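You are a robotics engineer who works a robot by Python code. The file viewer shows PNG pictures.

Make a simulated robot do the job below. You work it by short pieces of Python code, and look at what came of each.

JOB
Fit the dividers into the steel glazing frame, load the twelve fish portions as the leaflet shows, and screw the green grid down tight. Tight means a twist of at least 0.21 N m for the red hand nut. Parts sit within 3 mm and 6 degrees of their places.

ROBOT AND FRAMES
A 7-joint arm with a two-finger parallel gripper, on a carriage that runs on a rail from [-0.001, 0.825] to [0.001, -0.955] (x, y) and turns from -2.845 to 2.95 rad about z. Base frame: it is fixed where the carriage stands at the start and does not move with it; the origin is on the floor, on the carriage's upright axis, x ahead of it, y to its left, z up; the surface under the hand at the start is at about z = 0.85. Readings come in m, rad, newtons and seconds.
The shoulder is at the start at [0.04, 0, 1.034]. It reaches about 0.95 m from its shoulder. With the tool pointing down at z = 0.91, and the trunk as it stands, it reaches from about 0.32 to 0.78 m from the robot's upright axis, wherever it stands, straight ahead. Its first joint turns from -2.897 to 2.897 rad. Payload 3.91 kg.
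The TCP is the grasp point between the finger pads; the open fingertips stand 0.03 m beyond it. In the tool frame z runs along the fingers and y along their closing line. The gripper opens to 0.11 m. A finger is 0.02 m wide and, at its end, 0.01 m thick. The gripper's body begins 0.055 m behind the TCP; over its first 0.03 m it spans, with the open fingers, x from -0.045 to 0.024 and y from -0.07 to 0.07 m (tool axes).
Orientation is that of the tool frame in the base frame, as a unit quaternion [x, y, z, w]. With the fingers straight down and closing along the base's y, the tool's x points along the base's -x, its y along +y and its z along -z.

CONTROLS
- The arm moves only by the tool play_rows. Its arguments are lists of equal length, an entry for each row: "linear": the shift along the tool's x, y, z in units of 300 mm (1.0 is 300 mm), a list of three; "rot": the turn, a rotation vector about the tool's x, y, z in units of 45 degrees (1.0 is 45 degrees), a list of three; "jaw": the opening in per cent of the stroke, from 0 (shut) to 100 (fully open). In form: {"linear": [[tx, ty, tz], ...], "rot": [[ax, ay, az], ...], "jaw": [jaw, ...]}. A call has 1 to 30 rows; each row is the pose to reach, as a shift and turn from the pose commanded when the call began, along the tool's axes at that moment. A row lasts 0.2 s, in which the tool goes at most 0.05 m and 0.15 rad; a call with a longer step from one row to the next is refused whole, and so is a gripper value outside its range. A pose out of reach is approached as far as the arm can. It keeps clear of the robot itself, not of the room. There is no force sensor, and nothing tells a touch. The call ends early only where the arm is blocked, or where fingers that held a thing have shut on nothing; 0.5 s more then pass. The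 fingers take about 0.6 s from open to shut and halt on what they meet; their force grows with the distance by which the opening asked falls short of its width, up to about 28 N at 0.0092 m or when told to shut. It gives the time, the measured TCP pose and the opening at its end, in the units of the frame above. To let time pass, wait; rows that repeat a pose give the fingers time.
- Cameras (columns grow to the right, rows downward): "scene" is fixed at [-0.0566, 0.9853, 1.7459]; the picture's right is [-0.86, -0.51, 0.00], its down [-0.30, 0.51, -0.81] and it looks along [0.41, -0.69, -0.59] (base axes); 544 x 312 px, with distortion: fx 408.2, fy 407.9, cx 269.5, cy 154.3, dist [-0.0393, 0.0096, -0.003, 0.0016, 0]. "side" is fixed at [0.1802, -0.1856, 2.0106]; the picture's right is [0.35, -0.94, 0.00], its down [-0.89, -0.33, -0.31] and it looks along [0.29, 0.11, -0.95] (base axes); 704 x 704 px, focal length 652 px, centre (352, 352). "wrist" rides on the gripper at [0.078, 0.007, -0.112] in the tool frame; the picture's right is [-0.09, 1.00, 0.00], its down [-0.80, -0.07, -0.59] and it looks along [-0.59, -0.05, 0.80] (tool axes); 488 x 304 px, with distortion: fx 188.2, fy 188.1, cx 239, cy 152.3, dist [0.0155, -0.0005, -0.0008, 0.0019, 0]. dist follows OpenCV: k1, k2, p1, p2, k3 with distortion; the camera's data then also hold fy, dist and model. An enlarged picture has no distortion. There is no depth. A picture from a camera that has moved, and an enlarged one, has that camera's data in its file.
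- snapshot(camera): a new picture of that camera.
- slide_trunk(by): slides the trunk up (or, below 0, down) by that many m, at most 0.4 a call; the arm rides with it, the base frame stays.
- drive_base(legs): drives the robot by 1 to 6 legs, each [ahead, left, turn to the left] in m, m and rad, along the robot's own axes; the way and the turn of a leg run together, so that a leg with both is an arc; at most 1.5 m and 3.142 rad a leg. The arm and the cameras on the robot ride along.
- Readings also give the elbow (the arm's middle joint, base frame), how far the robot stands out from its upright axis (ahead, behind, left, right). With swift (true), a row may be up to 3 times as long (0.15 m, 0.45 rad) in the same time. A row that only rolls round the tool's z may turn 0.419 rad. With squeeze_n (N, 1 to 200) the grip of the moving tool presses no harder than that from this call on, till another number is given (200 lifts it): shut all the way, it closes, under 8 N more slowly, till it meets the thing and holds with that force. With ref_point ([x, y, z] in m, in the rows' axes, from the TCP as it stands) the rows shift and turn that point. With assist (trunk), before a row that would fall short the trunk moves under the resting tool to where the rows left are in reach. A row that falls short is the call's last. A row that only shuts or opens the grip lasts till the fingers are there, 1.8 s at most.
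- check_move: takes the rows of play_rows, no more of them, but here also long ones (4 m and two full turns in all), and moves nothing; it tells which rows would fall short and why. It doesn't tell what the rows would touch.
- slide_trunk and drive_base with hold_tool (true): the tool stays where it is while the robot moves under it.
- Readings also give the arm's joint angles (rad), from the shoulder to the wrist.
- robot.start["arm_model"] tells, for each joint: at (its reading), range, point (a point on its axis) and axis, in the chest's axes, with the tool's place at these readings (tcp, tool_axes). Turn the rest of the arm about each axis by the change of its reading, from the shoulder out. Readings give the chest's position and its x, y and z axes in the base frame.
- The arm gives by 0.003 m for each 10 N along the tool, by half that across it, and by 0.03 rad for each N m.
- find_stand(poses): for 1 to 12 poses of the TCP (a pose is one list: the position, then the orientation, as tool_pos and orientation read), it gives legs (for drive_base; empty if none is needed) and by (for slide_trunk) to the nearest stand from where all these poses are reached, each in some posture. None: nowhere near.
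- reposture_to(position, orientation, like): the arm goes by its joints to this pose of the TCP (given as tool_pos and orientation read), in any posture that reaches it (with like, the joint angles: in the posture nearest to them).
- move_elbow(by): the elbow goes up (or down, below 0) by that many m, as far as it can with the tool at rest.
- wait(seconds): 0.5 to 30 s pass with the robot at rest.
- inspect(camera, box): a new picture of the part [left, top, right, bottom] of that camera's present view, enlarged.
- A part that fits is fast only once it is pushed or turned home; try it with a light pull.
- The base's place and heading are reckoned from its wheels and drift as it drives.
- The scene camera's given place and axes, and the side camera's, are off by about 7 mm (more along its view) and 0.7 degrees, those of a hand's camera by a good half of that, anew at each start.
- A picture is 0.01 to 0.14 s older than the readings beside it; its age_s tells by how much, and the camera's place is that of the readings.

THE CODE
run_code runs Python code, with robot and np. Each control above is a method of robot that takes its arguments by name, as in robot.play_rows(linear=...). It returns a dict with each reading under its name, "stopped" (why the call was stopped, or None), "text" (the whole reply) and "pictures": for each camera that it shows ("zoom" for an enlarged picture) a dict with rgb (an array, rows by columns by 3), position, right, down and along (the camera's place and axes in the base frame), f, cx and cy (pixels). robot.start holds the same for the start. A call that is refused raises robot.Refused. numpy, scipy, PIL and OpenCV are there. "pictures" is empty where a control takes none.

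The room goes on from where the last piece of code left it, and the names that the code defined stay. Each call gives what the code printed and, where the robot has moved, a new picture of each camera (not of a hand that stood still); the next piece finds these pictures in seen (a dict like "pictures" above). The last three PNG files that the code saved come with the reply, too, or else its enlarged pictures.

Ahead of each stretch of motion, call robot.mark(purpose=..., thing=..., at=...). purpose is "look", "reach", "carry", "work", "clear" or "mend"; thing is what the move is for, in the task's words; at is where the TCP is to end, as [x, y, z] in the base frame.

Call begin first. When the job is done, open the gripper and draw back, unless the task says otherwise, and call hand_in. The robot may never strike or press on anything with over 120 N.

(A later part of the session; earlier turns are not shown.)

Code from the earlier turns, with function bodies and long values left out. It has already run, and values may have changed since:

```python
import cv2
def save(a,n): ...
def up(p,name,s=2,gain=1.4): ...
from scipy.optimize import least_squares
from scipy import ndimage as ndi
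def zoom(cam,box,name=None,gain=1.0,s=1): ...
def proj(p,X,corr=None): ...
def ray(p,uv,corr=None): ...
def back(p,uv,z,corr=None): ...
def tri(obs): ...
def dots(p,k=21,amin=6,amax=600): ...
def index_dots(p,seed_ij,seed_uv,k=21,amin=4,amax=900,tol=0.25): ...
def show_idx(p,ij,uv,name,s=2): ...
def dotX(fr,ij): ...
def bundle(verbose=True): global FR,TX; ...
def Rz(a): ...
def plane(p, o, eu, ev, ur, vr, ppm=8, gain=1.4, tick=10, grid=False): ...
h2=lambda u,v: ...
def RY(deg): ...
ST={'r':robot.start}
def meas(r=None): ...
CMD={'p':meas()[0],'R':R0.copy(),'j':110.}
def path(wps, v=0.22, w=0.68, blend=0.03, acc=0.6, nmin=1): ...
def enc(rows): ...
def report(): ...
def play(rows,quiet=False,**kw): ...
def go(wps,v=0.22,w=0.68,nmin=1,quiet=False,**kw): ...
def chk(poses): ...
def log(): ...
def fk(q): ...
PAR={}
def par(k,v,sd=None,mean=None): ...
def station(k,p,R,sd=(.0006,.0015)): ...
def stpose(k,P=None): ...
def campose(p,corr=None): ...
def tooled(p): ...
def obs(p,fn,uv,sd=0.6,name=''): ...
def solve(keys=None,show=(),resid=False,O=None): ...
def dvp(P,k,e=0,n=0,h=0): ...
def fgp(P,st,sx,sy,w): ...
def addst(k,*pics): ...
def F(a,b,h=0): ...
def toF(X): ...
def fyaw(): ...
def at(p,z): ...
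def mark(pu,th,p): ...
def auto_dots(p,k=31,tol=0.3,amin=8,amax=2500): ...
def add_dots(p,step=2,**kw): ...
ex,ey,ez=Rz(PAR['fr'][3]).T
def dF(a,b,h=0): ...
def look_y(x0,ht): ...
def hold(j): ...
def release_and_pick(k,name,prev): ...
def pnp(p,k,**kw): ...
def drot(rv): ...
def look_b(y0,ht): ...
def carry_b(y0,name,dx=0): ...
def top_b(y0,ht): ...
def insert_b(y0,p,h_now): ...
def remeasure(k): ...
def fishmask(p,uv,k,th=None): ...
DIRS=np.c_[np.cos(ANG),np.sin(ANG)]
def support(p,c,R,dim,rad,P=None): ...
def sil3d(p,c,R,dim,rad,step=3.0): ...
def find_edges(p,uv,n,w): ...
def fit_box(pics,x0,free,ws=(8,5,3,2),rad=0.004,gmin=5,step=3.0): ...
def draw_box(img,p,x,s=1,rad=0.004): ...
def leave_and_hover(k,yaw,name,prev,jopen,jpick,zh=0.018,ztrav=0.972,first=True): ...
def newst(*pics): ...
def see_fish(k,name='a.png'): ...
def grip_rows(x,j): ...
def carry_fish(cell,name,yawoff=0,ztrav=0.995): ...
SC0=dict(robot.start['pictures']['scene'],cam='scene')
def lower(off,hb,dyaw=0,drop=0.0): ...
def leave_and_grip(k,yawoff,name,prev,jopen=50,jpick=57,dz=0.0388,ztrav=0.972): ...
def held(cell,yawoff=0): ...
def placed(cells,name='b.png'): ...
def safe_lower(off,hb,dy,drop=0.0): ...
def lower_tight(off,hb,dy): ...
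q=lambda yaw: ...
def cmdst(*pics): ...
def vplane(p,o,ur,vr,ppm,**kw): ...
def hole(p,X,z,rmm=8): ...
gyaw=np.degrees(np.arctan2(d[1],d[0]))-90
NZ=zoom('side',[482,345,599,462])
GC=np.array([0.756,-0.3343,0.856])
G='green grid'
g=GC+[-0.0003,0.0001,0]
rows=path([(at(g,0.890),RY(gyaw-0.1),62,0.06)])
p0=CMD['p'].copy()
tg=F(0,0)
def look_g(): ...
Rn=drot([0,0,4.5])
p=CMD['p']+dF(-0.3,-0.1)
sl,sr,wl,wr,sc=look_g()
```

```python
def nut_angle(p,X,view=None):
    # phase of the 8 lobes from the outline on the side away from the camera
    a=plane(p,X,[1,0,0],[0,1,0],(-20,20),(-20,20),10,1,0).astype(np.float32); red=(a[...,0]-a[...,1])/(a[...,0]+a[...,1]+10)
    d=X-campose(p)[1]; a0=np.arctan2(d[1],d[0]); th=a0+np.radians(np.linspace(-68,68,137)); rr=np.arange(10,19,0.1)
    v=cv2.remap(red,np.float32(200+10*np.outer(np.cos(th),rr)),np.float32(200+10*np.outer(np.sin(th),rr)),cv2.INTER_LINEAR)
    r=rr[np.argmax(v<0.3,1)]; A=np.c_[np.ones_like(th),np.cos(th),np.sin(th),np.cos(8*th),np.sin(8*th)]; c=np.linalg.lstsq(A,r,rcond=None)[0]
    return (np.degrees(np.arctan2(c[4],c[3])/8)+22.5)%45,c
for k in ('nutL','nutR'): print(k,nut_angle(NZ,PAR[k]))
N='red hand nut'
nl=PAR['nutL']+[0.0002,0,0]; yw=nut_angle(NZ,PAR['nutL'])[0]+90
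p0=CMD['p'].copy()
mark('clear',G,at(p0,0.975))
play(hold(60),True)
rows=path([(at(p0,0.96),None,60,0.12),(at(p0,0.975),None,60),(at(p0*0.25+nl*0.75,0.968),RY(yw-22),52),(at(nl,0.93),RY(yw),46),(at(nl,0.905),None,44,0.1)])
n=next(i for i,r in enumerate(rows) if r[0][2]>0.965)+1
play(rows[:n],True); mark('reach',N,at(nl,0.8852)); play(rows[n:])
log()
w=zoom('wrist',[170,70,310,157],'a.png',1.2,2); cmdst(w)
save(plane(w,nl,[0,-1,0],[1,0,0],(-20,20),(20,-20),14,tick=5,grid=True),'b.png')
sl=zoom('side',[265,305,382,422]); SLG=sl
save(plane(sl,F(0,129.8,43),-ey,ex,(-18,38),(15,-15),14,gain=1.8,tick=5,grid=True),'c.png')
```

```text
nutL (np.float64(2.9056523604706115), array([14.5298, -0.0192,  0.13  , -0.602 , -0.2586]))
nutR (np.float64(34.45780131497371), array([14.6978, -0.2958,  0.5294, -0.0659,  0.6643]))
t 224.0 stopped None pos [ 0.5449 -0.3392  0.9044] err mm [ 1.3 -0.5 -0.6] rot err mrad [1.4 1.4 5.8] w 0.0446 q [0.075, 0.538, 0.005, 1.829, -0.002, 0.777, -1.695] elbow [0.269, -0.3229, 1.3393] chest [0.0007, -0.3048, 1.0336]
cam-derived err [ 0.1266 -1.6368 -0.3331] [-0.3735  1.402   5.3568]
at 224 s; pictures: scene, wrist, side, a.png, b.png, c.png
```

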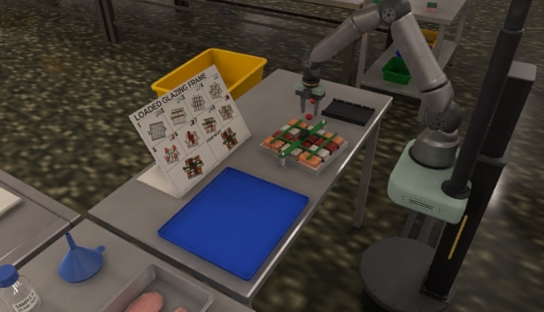

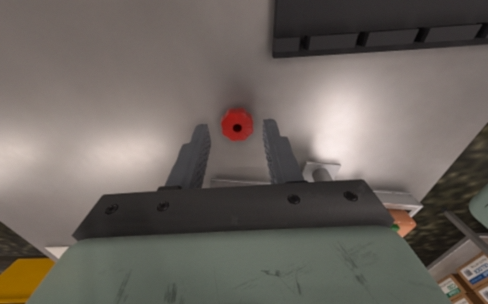

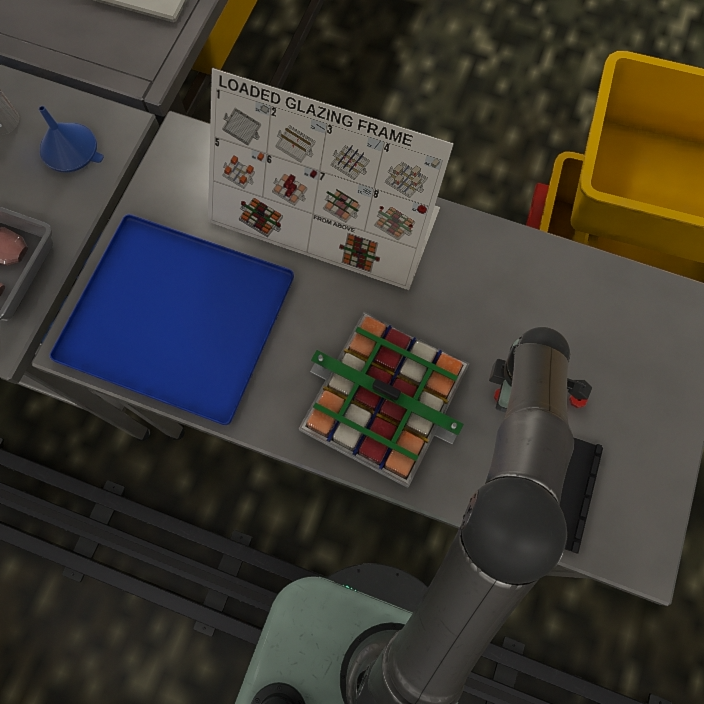

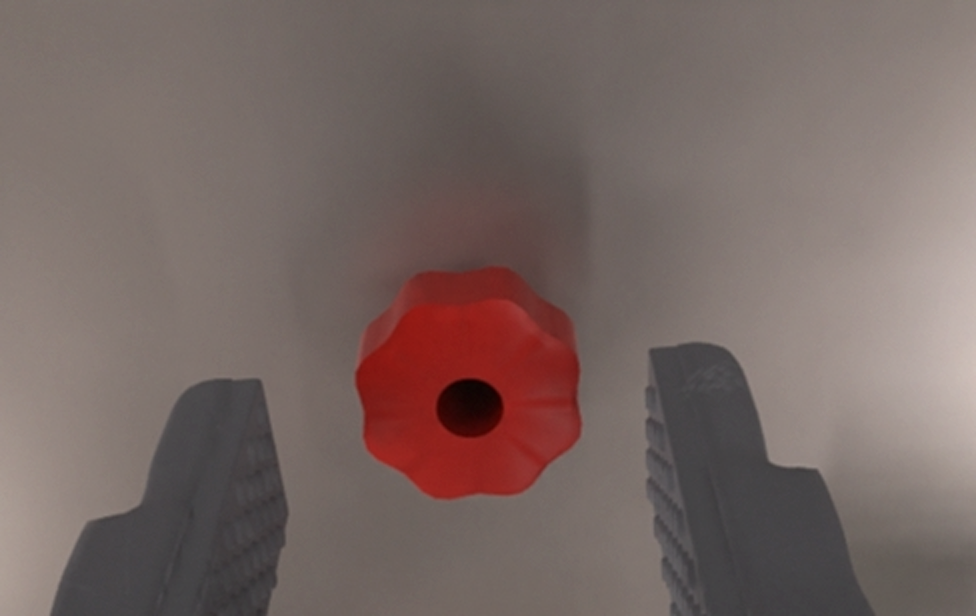

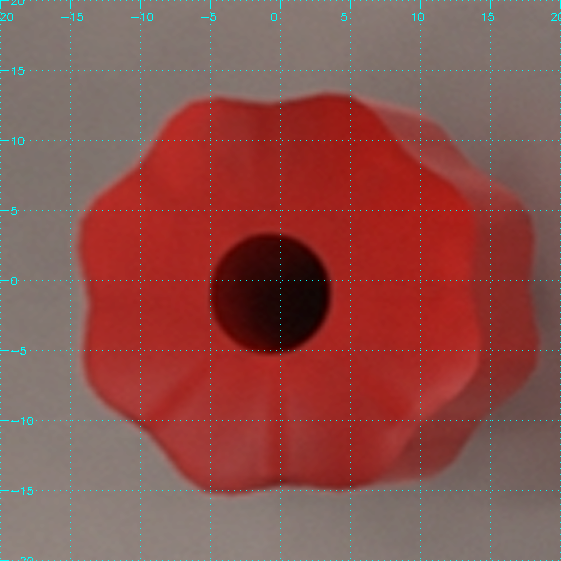

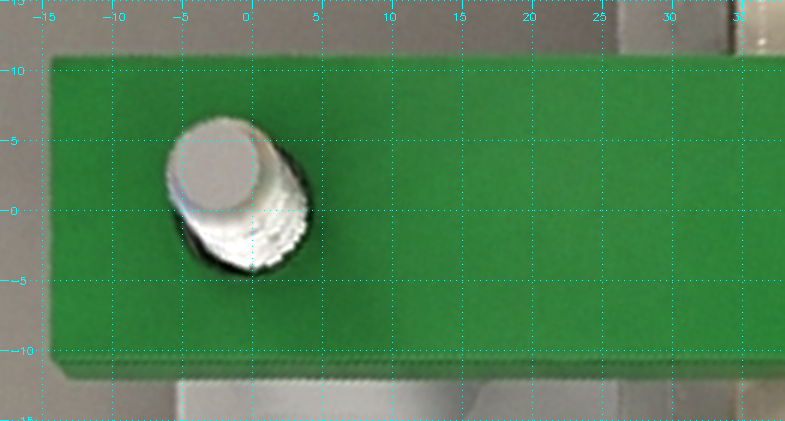

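```python
def nut_hole(w,X0):
    a=plane(w,X0,[1,0,0],[0,1,0],(-8,8),(-8,8),10,1,0).astype(float); g=a[...,0]-a[...,1]
    ref=np.median(np.r_[g[0],g[-1],g[:,0],g[:,-1]]); m=g<0.62*ref; lab,n=ndi.label(m); m=ndi.binary_fill_holes(lab==np.bincount(lab[m]).argmax())
    yy,xx=np.nonzero(m); return np.array(X0)+np.array([xx.mean()/10-8,yy.mean()/10-8,0])*1e-3,2*np.sqrt(m.sum()/np.pi)/10
def in_hand(name='a.png'):
    w=zoom('wrist',[190,100,285,159],name,1.2,2); X,d=nut_hole(tooled(w),[0,0,0.018]); print('nut in hand',X*1e3,d); return w,X
g=nl+[-0.0007,0.0007,0]
rows=path([(at(g,0.8852),None,40,0.06)])
play(rows+[(rows[-1][0],rows[-1][1],0)],squeeze_n=20)
assert 0.026<ST['r']['gripper_width']<0.031
w,X=in_hand()
p0=CMD['p'].copy(); SL=F(0,129.8,54.8)
mark('carry',N,at(SL,0.944))
go([(at(p0,0.90),None,0,0.1),(at(p0,0.965),RY(yw+10),0),(at(p0*0.7+SL*0.3,0.988),RY(yw+38),0),(at(SL,0.988),RY(187),0)])
log(); w,X=in_hand()
w=zoom('wrist',[150,50,330,162],'a.png',1.2,2); cmdst(w)
save(plane(w,SL,-ey,ex,(-20,20),(20,-20),14,tick=5,grid=True),'b.png')
```

```text
t 225.7 stopped None pos [ 0.5442 -0.3379  0.8836] err mm [ 1.3  0.1 -1.6] rot err mrad [1.4 1.4 5.8] w 0.0274 q [0.075, 0.572, 0.007, 1.843, -0.003, 0.73, -1.689] elbow [0.2752, -0.3242, 1.3341] chest [0.0006, -0.3049, 1.0336]
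nut in hand [ 0.3799 -0.1957 18.    ] 7.908320076817276
t 229.4 stopped None pos [ 0.4847 -0.0123  0.9874] err mm [ 0.1  0.3 -0.6] rot err mrad [ 6.1 -1.6  5.9] w 0.0273 q [-0.237, 0.515, 0.461, 1.66, -0.253, 1.025, -2.489] elbow [0.244, -0.2363, 1.3492] chest [0.0022, -0.3062, 1.0334]
cam-derived err [ 0.7636 -0.0116 -0.0925] [5.6013 1.5497 6.2262]
nut in hand [ 0.8747 -0.234  18.    ] 7.257680067741598
at 229 s; pictures: scene, wrist, side, a.png, b.png
```

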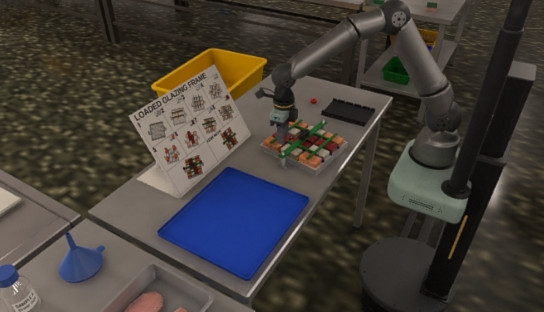

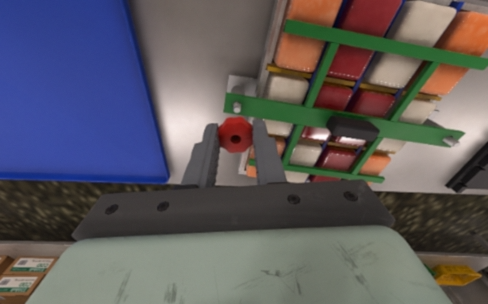

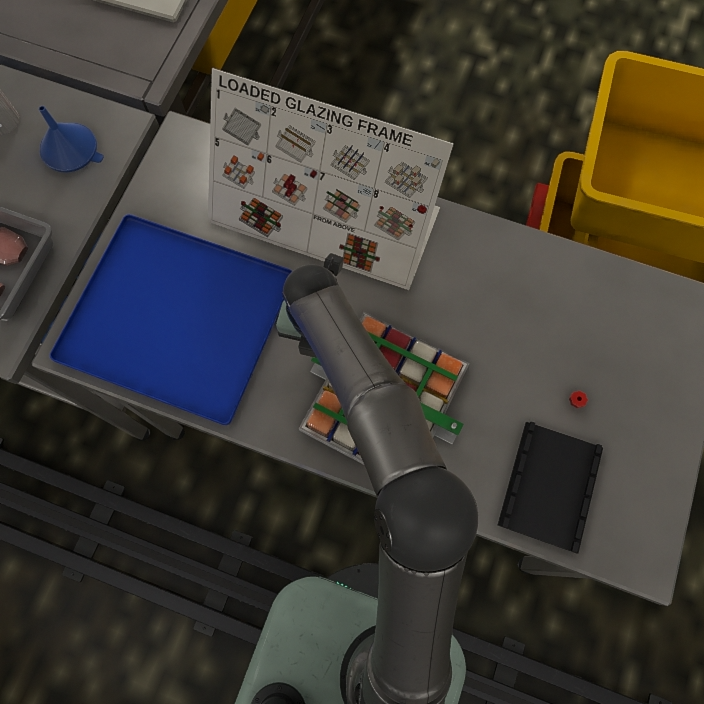

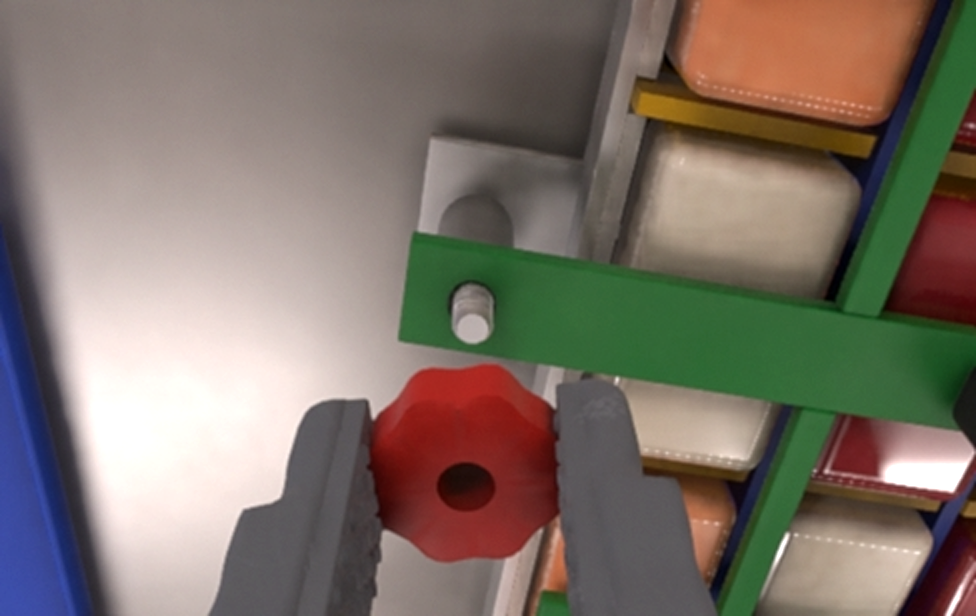

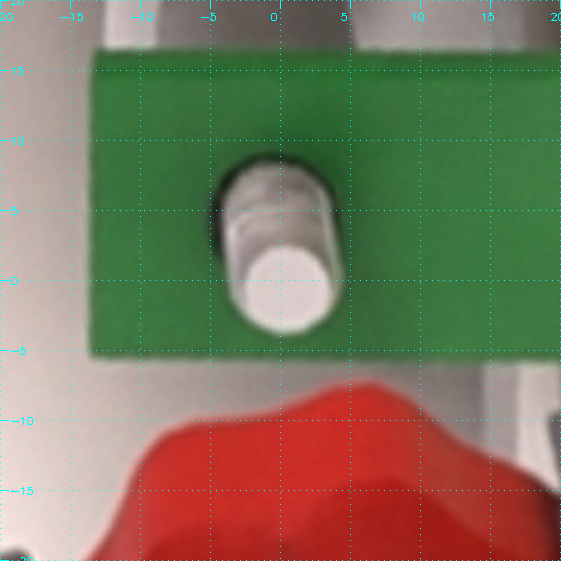

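```python
def circle(p,X0,r0,wmm=1.5):
    X=np.array(X0,float); r=r0
    for wv in (wmm,0.7):
        rr=np.arange(-wv-0.15,wv+0.16,0.05)+r
        P=X+np.c_[(DIRS[:,None,:]*rr[None,:,None]).reshape(-1,2)*1e-3,np.zeros(len(DIRS)*len(rr))]
        uv=proj(p,P).reshape(len(DIRS),-1,2).astype(np.float32)
        a=cv2.remap(cv2.GaussianBlur(p['rgb'].astype(np.float32),(0,0),0.6),uv[...,0],uv[...,1],cv2.INTER_CUBIC); g=np.linalg.norm(a[:,6:]-a[:,:-6],axis=2)
        Q=DIRS*rr[3:-3][g.argmax(1)][:,None]
        s=least_squares(lambda c:np.linalg.norm(Q-c[:2],axis=1)-c[2],[0,0,r],loss='cauchy',f_scale=0.15); X[:2]+=s.x[:2]*1e-3; r=s.x[2]
    return X,r,np.median(np.abs(s.fun))
def in_hand(name=None,z=0.0175):
    w=zoom('wrist',[195,105,276,156],name,1.2,2); X,r,e=circle(tooled(w),[0,0,z],4.3); print('nut in hand',X*1e3,round(r,2),round(e,2)); return w,X
w,X=in_hand()
tg=SL+dF(-0.3,-0.3)
go([(at(tg,0.957),RY(209),0,0.06),(at(tg,0.9485),None,0,0.03)])
log(); w,X=in_hand()
def look_n(S,hbar=43):
    u=proj(SC0,S)[0]; s=zoom('scene',[u[0]-45,u[1]-30,u[0]+46,u[1]+22])
    w=zoom('wrist',[150,70,330,182],'c.png',1.2,2); cmdst(w)
    a=vplane(s,at(S,PAR['fr'][2]),(-25,25),(85,25),12,tick=5,grid=True,gain=1.6)
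    b=plane(w,at(S,F(0,0,hbar)[2]),-ey,ex,(-30,30),(30,-30),12,tick=5,grid=True)
    save(np.hstack([a,b]),'a.png'); return s,w
s,w=look_n(SL)
```

```text
nut in hand [ 0.1344 -0.1338 17.5   ] 4.36 0.0
t 231.0 stopped None pos [ 0.4849 -0.0143  0.9472] err mm [ 0.6 -1.4 -1.3] rot err mrad [3.4 2.9 3.2] w 0.0273 q [-0.187, 0.585, 0.531, 1.7, -0.344, 0.953, -2.801] elbow [0.2719, -0.2409, 1.3339] chest [0.0022, -0.3061, 1.0334]
cam-derived err [ 0.9002 -0.5078 -1.2521] [4.8017 2.7787 3.0556]
nut in hand [ 0.1352 -0.138  17.5   ] 4.36 0.0
at 231 s; pictures: scene, wrist, side, c.png, a.png
```

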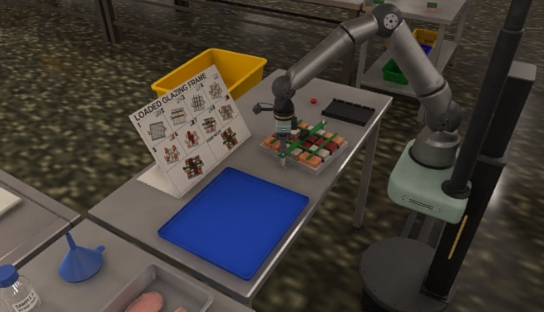

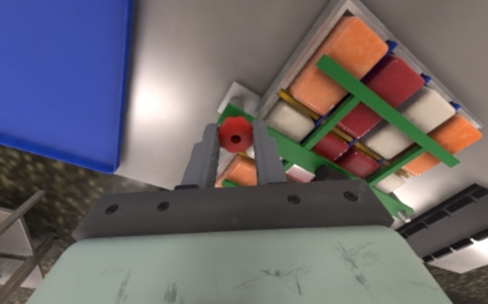

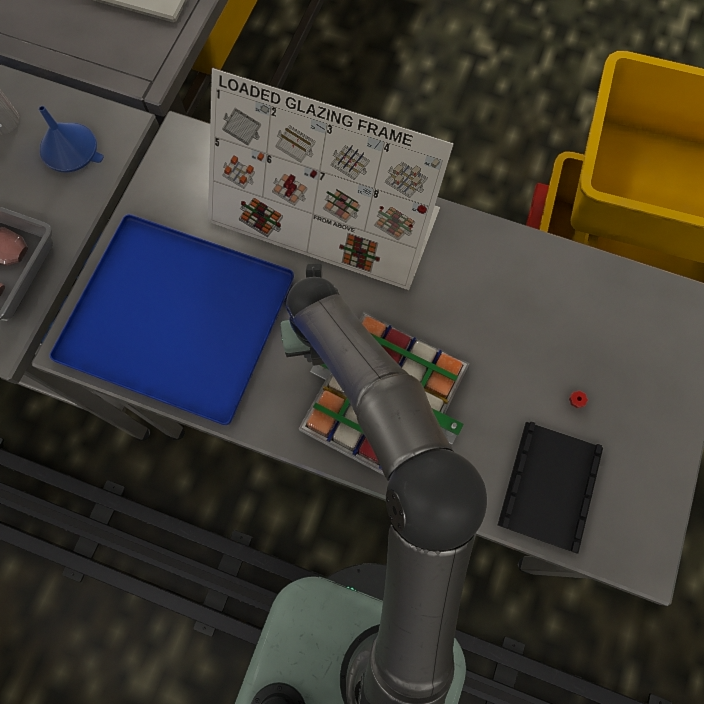

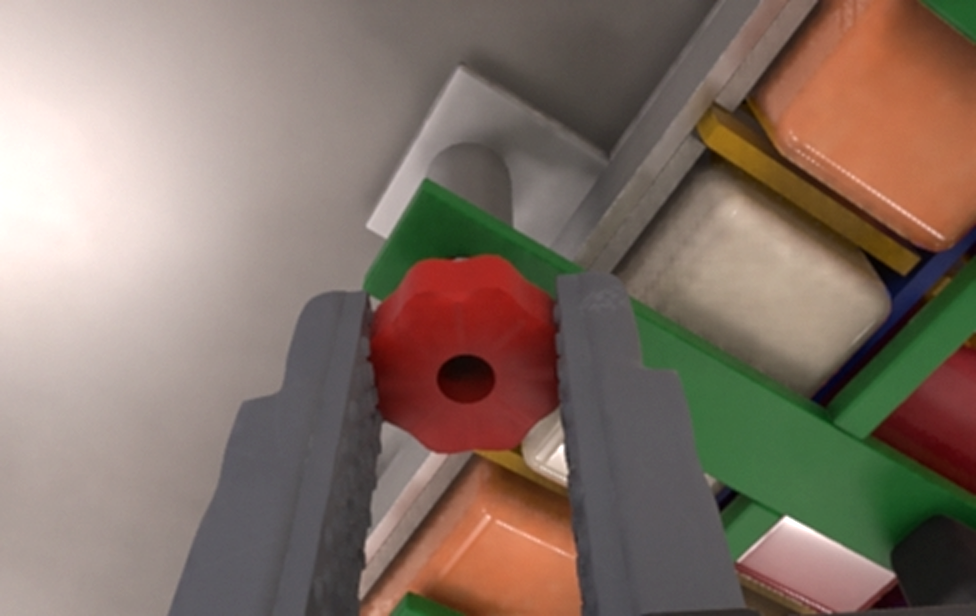

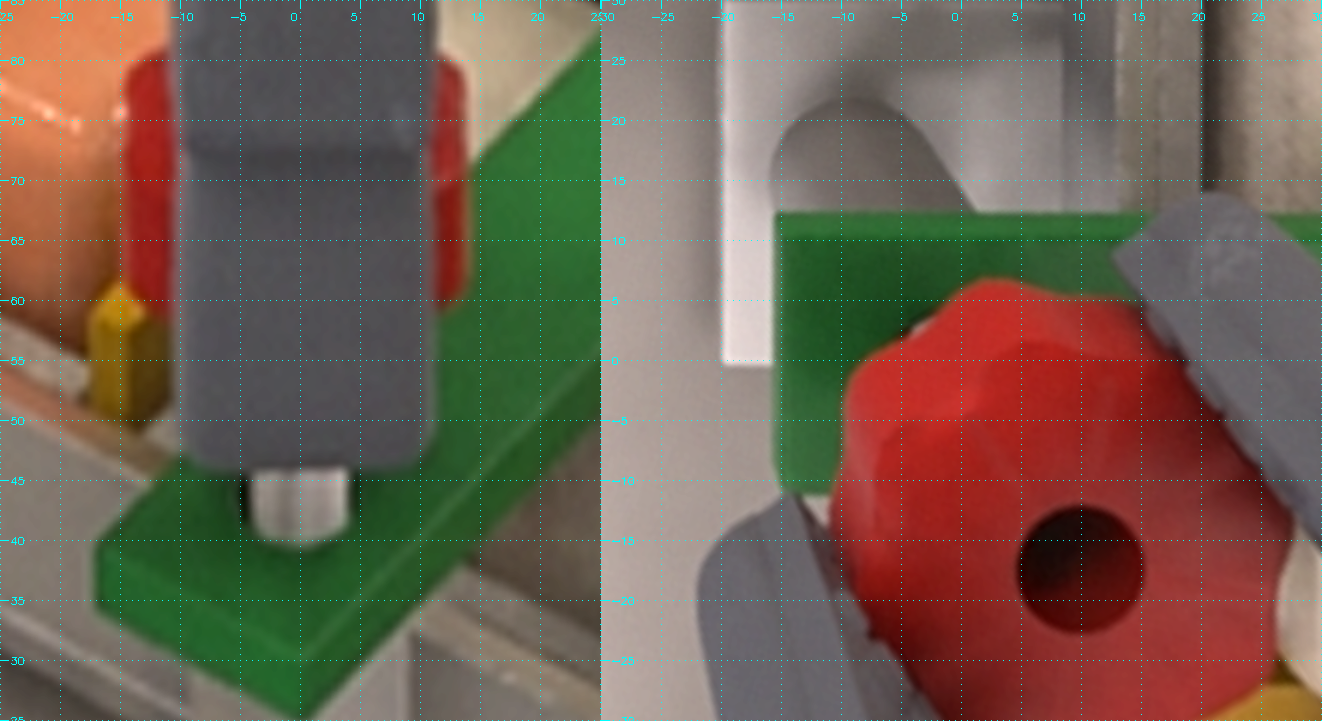

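```python
p=CMD['p']+dF(-0.8,0.6)
play([(at(p,z),CMD['R'],0) for z in (0.9475,0.9455,0.9435,0.9415)])
log(); w,X=in_hand(z=0.0164); s,w=look_n(SL)
```

```text
t 232.1 stopped None pos [ 0.4841 -0.0129  0.9412] err mm [ 0.5 -0.7 -0.3] rot err mrad [3.9 1.  1.3] w 0.0273 q [-0.19, 0.588, 0.527, 1.712, -0.349, 0.935, -2.793] elbow [0.2716, -0.2372, 1.3331] chest [0.0024, -0.306, 1.0334]
cam-derived err [-0.1253 -1.4764 -0.361 ] [4.1588 0.9782 1.6595]
nut in hand [ 0.8342 -0.059  16.4   ] 4.32 0.0
at 232 s; pictures: scene, wrist, side, c.png, a.png
```

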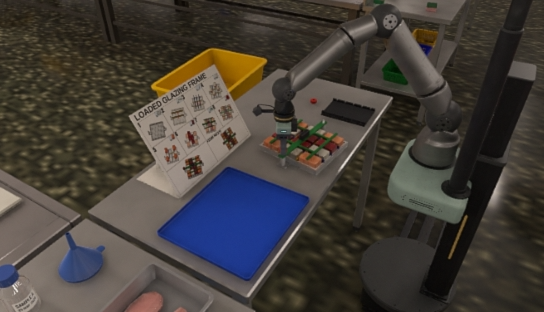

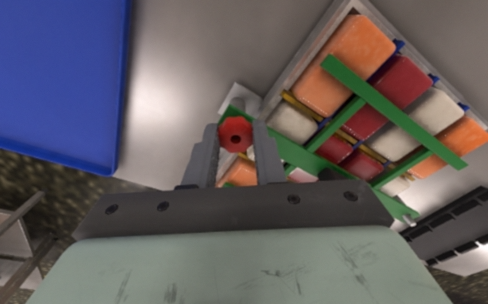

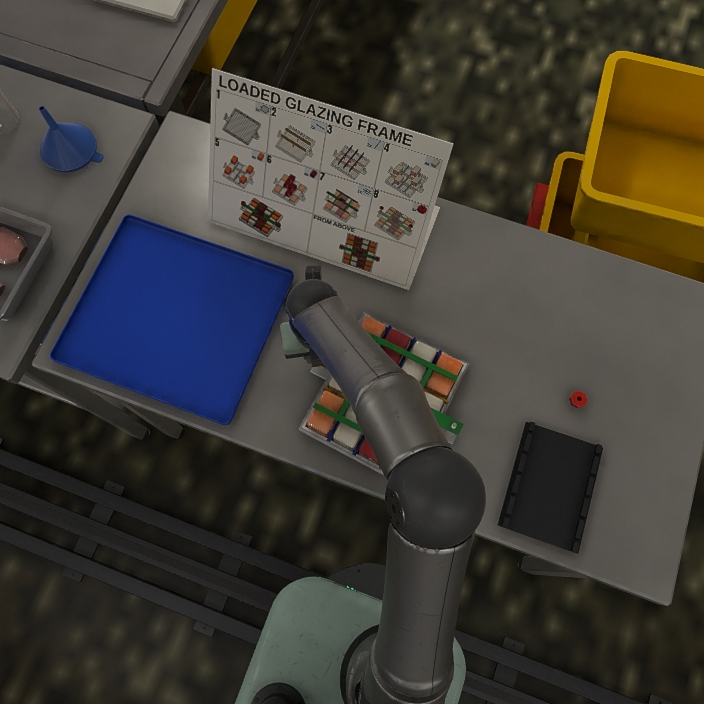

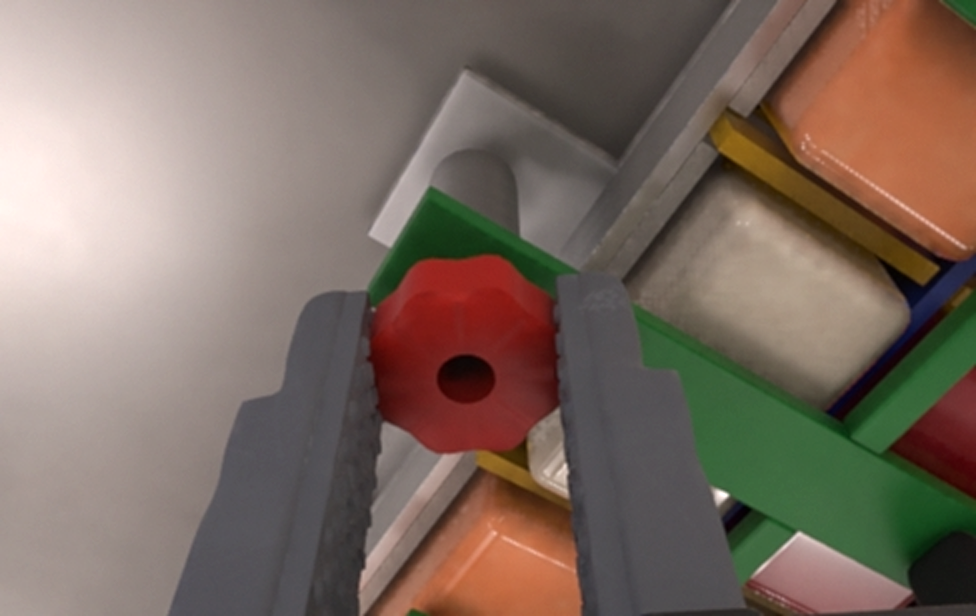

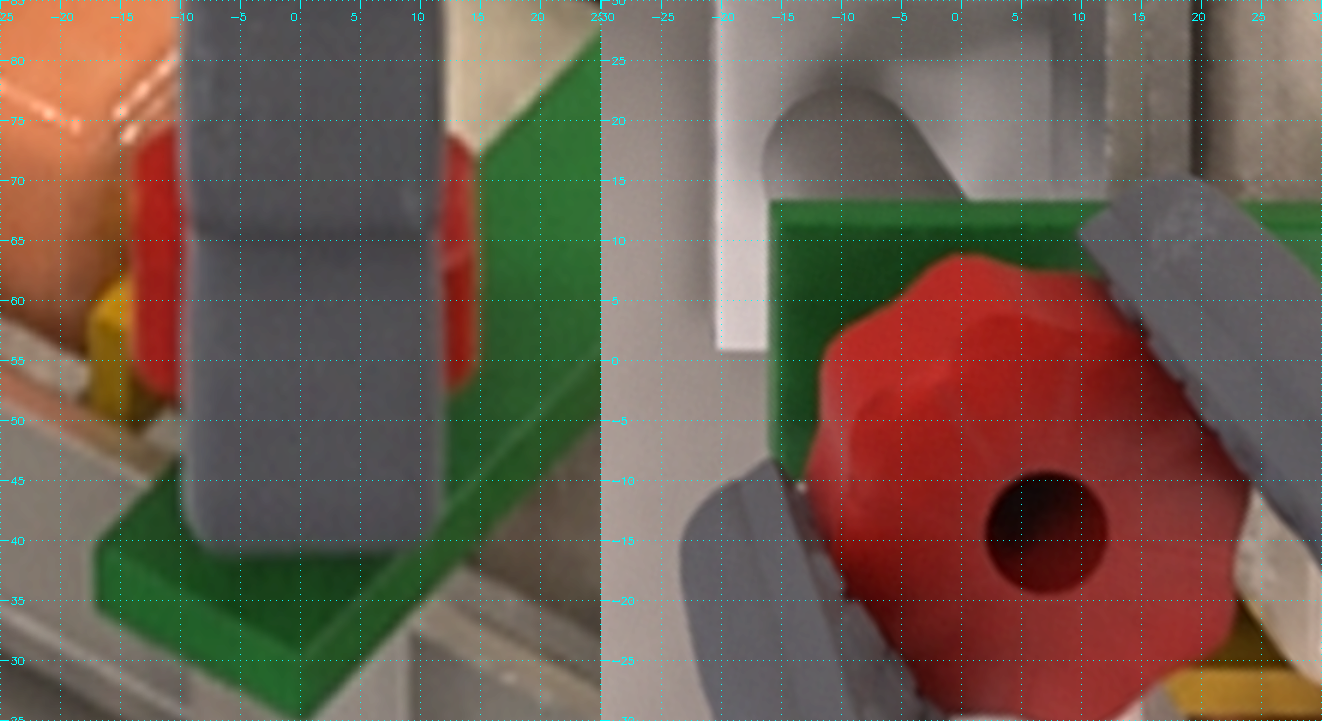

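```python
p=CMD['p']+dF(0.2,0.3)
play([(at(p,z),CMD['R'],0) for z in (0.940,0.9385)])
log(); w,X=in_hand(z=0.0164); s,w=look_n(SL)
```

```text
t 232.6 stopped None pos [ 0.4841 -0.0133  0.9385] err mm [ 0.3 -1.4  0. ] rot err mrad [3.9 1.  1.3] w 0.0272 q [-0.192, 0.593, 0.525, 1.714, -0.354, 0.929, -2.791] elbow [0.2714, -0.2395, 1.33] chest [0.0025, -0.3059, 1.0334]
cam-derived err [ 0.6668 -0.5791  0.9654] [ 3.7389 -0.2338  1.4335]
nut in hand [ 1.0106 -0.0514 16.4   ] 4.32 0.0
at 233 s; pictures: scene, wrist, side, c.png, a.png
```

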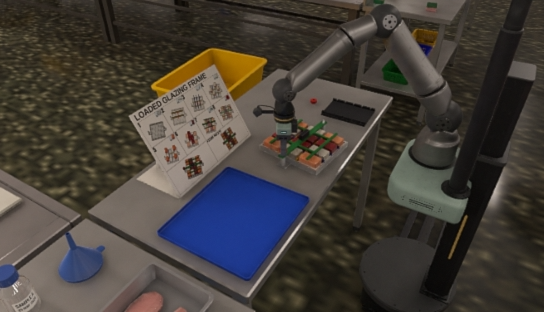

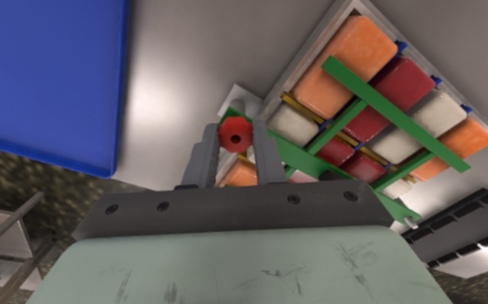

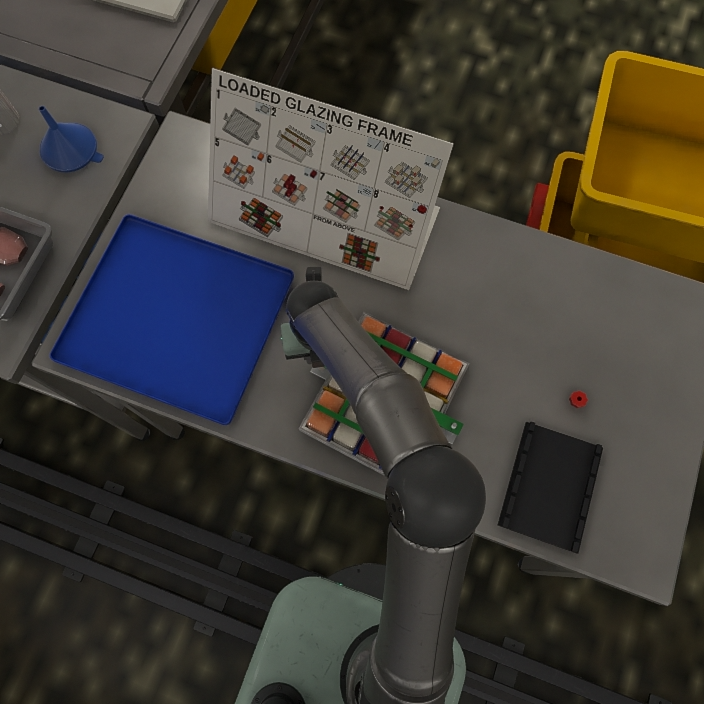

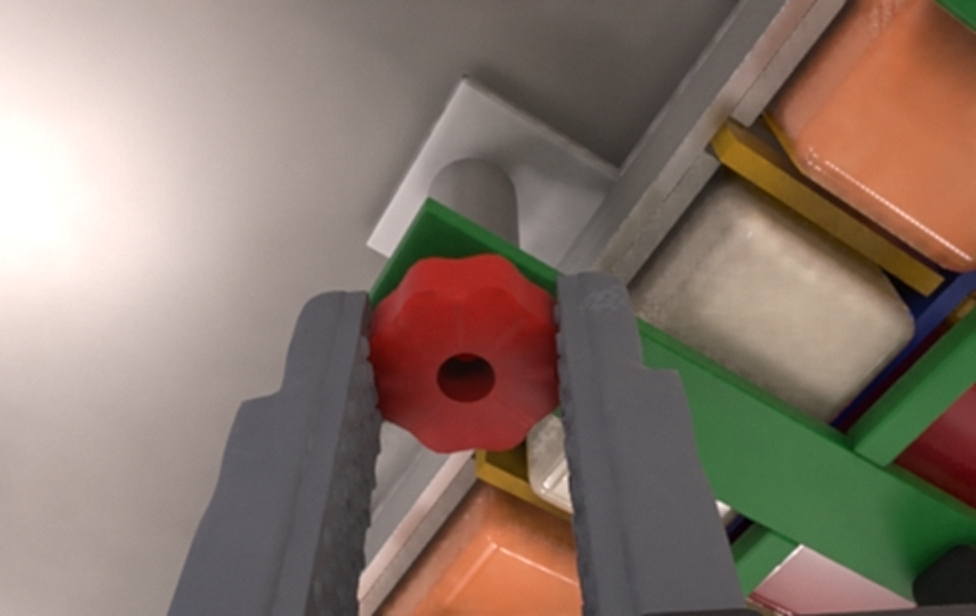

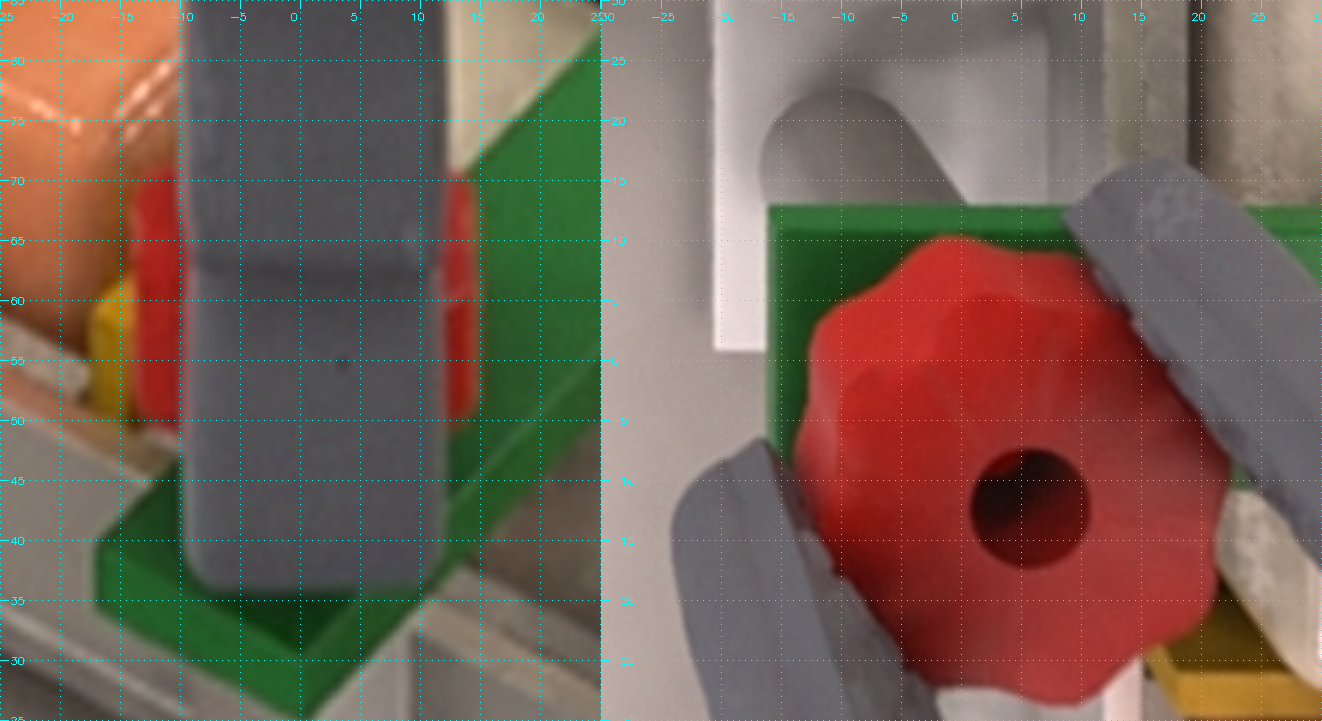

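```python
p=CMD['p']+dF(0.3,0.25)
play([(at(p,z),CMD['R'],0) for z in (0.937,0.9355)])
log(); w,X=in_hand(z=0.0164); s,w=look_n(SL)
```

```text
t 233.2 stopped None pos [ 0.4841 -0.0133  0.9384] err mm [-0.  -1.6  2.9] rot err mrad [3.9 1.  1.3] w 0.0271 q [-0.192, 0.597, 0.525, 1.71, -0.354, 0.93, -2.791] elbow [0.2711, -0.2391, 1.3311] chest [0.0019, -0.3063, 1.0335]
cam-derived err [ 0.409  -0.8437  3.8709] [4.1311 0.0145 1.4174]
nut in hand [ 1.0138 -0.0755 16.4   ] 4.32 0.0
at 233 s; pictures: scene, wrist, side, c.png, a.png
```

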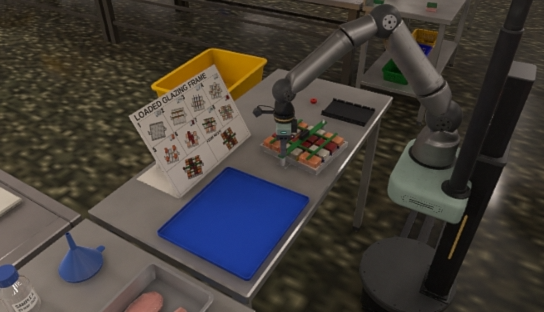

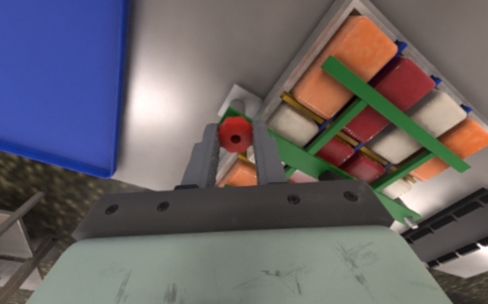

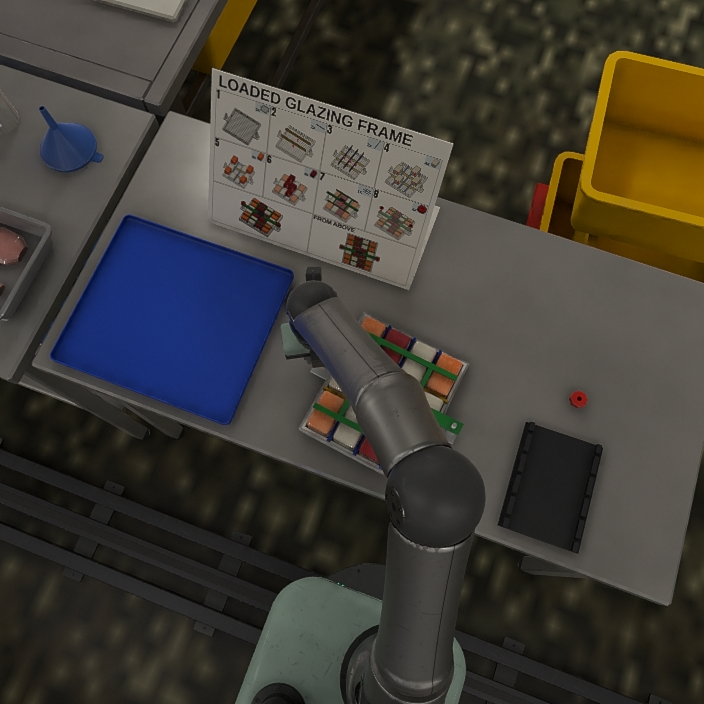

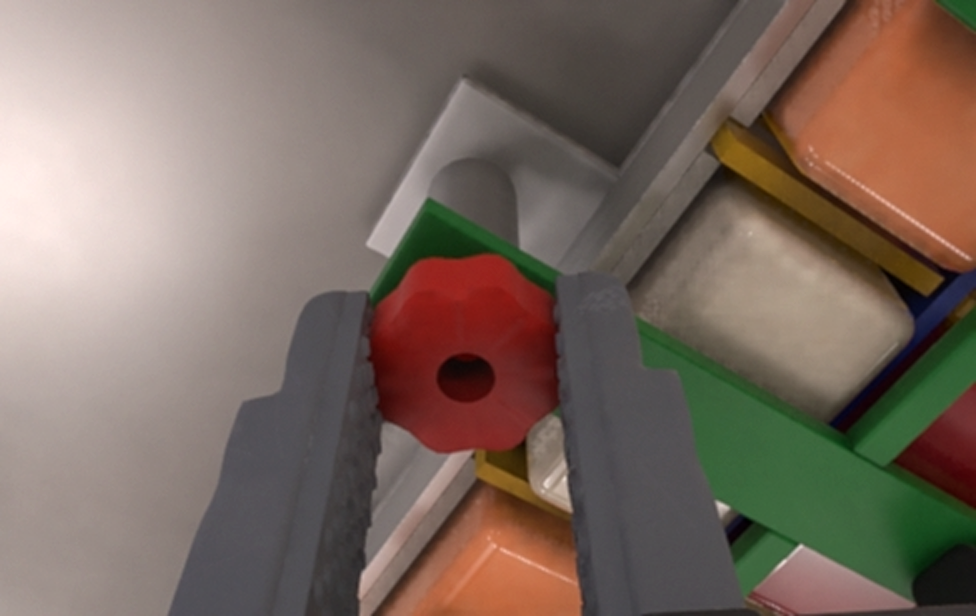

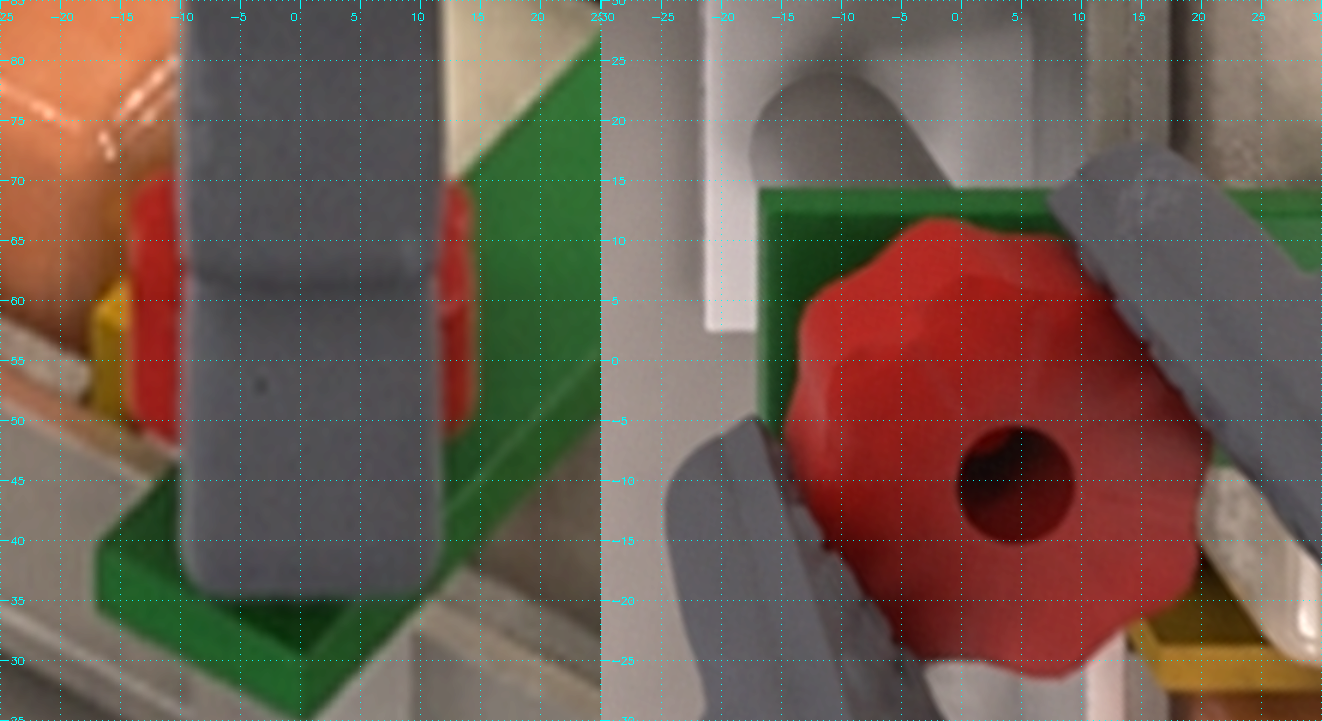

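```python
def roll_rows(deg,step=0.38,dz=0,ecc=(0,0),jaw=0,S=None):
    a=np.radians(deg); n=max(1,int(np.ceil(abs(a)/step)))
    wts=np.r_[0.5,np.ones(n-1),0.5] if n>2 else np.ones(n); s=np.cumsum(wts)/wts.sum()
    e=np.array([ecc[0],ecc[1],0])*1e-3; S0=CMD['p']+CMD['R']@e; S1=S0 if S is None else at(S,S0[2]); rows=[]
    for u in s:
        R=Rz(a*u)@CMD['R']; rows.append((S0+(S1-S0)*u-R@e+[0,0,dz*u],R,jaw))
    return rows
def zrep():
    e=log(); z=[e['meas'][0][2],e['cam'][0][2],fk(e['q'])[0][2]+ST['r']['chest position'][2]]; print('z',np.round(np.array(z)*1e3,1),'mean',round(np.mean(z)*1e3,2)); return np.mean(z)
zrep()
SLc=CMD['p']+CMD['R']@np.array([0.9e-3,0,0]); print(toF(SLc))
mark('work',N,at(SL,0.9325))
try: play(roll_rows(-180,0.3,ecc=(0.9,0)))
except robot.Refused as ex_: print(ex_)
zrep(); w,X=in_hand(z=0.0164); s,w=look_n(SL)
```

```text
cam-derived err [ 0.409  -0.8437  3.8709] [4.1311 0.0145 1.4174]
z [938.4 939.4 938. ] mean 938.6
[  0.1251 131.1831  78.516 ]
t 236.2 stopped None pos [ 0.4855 -0.0121  0.9385] err mm [-0.2 -1.3  3. ] rot err mrad [ 1.  -3.9  5.7] w 0.0271 q [-0.73, 0.55, -0.201, 1.709, 0.134, 0.894, -0.035] elbow [0.2146, -0.1564, 1.3389] chest [0.002, -0.3062, 1.033]
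cam-derived err [ 0.203  -1.4988  1.9584] [ 0.9868 -3.1645  5.342 ]
z [938.5 937.5 936.9] mean 937.63
nut in hand [ 0.9706 -0.0591 16.4   ] 4.32 0.0
at 236 s; pictures: scene, wrist, side, c.png, a.png
```

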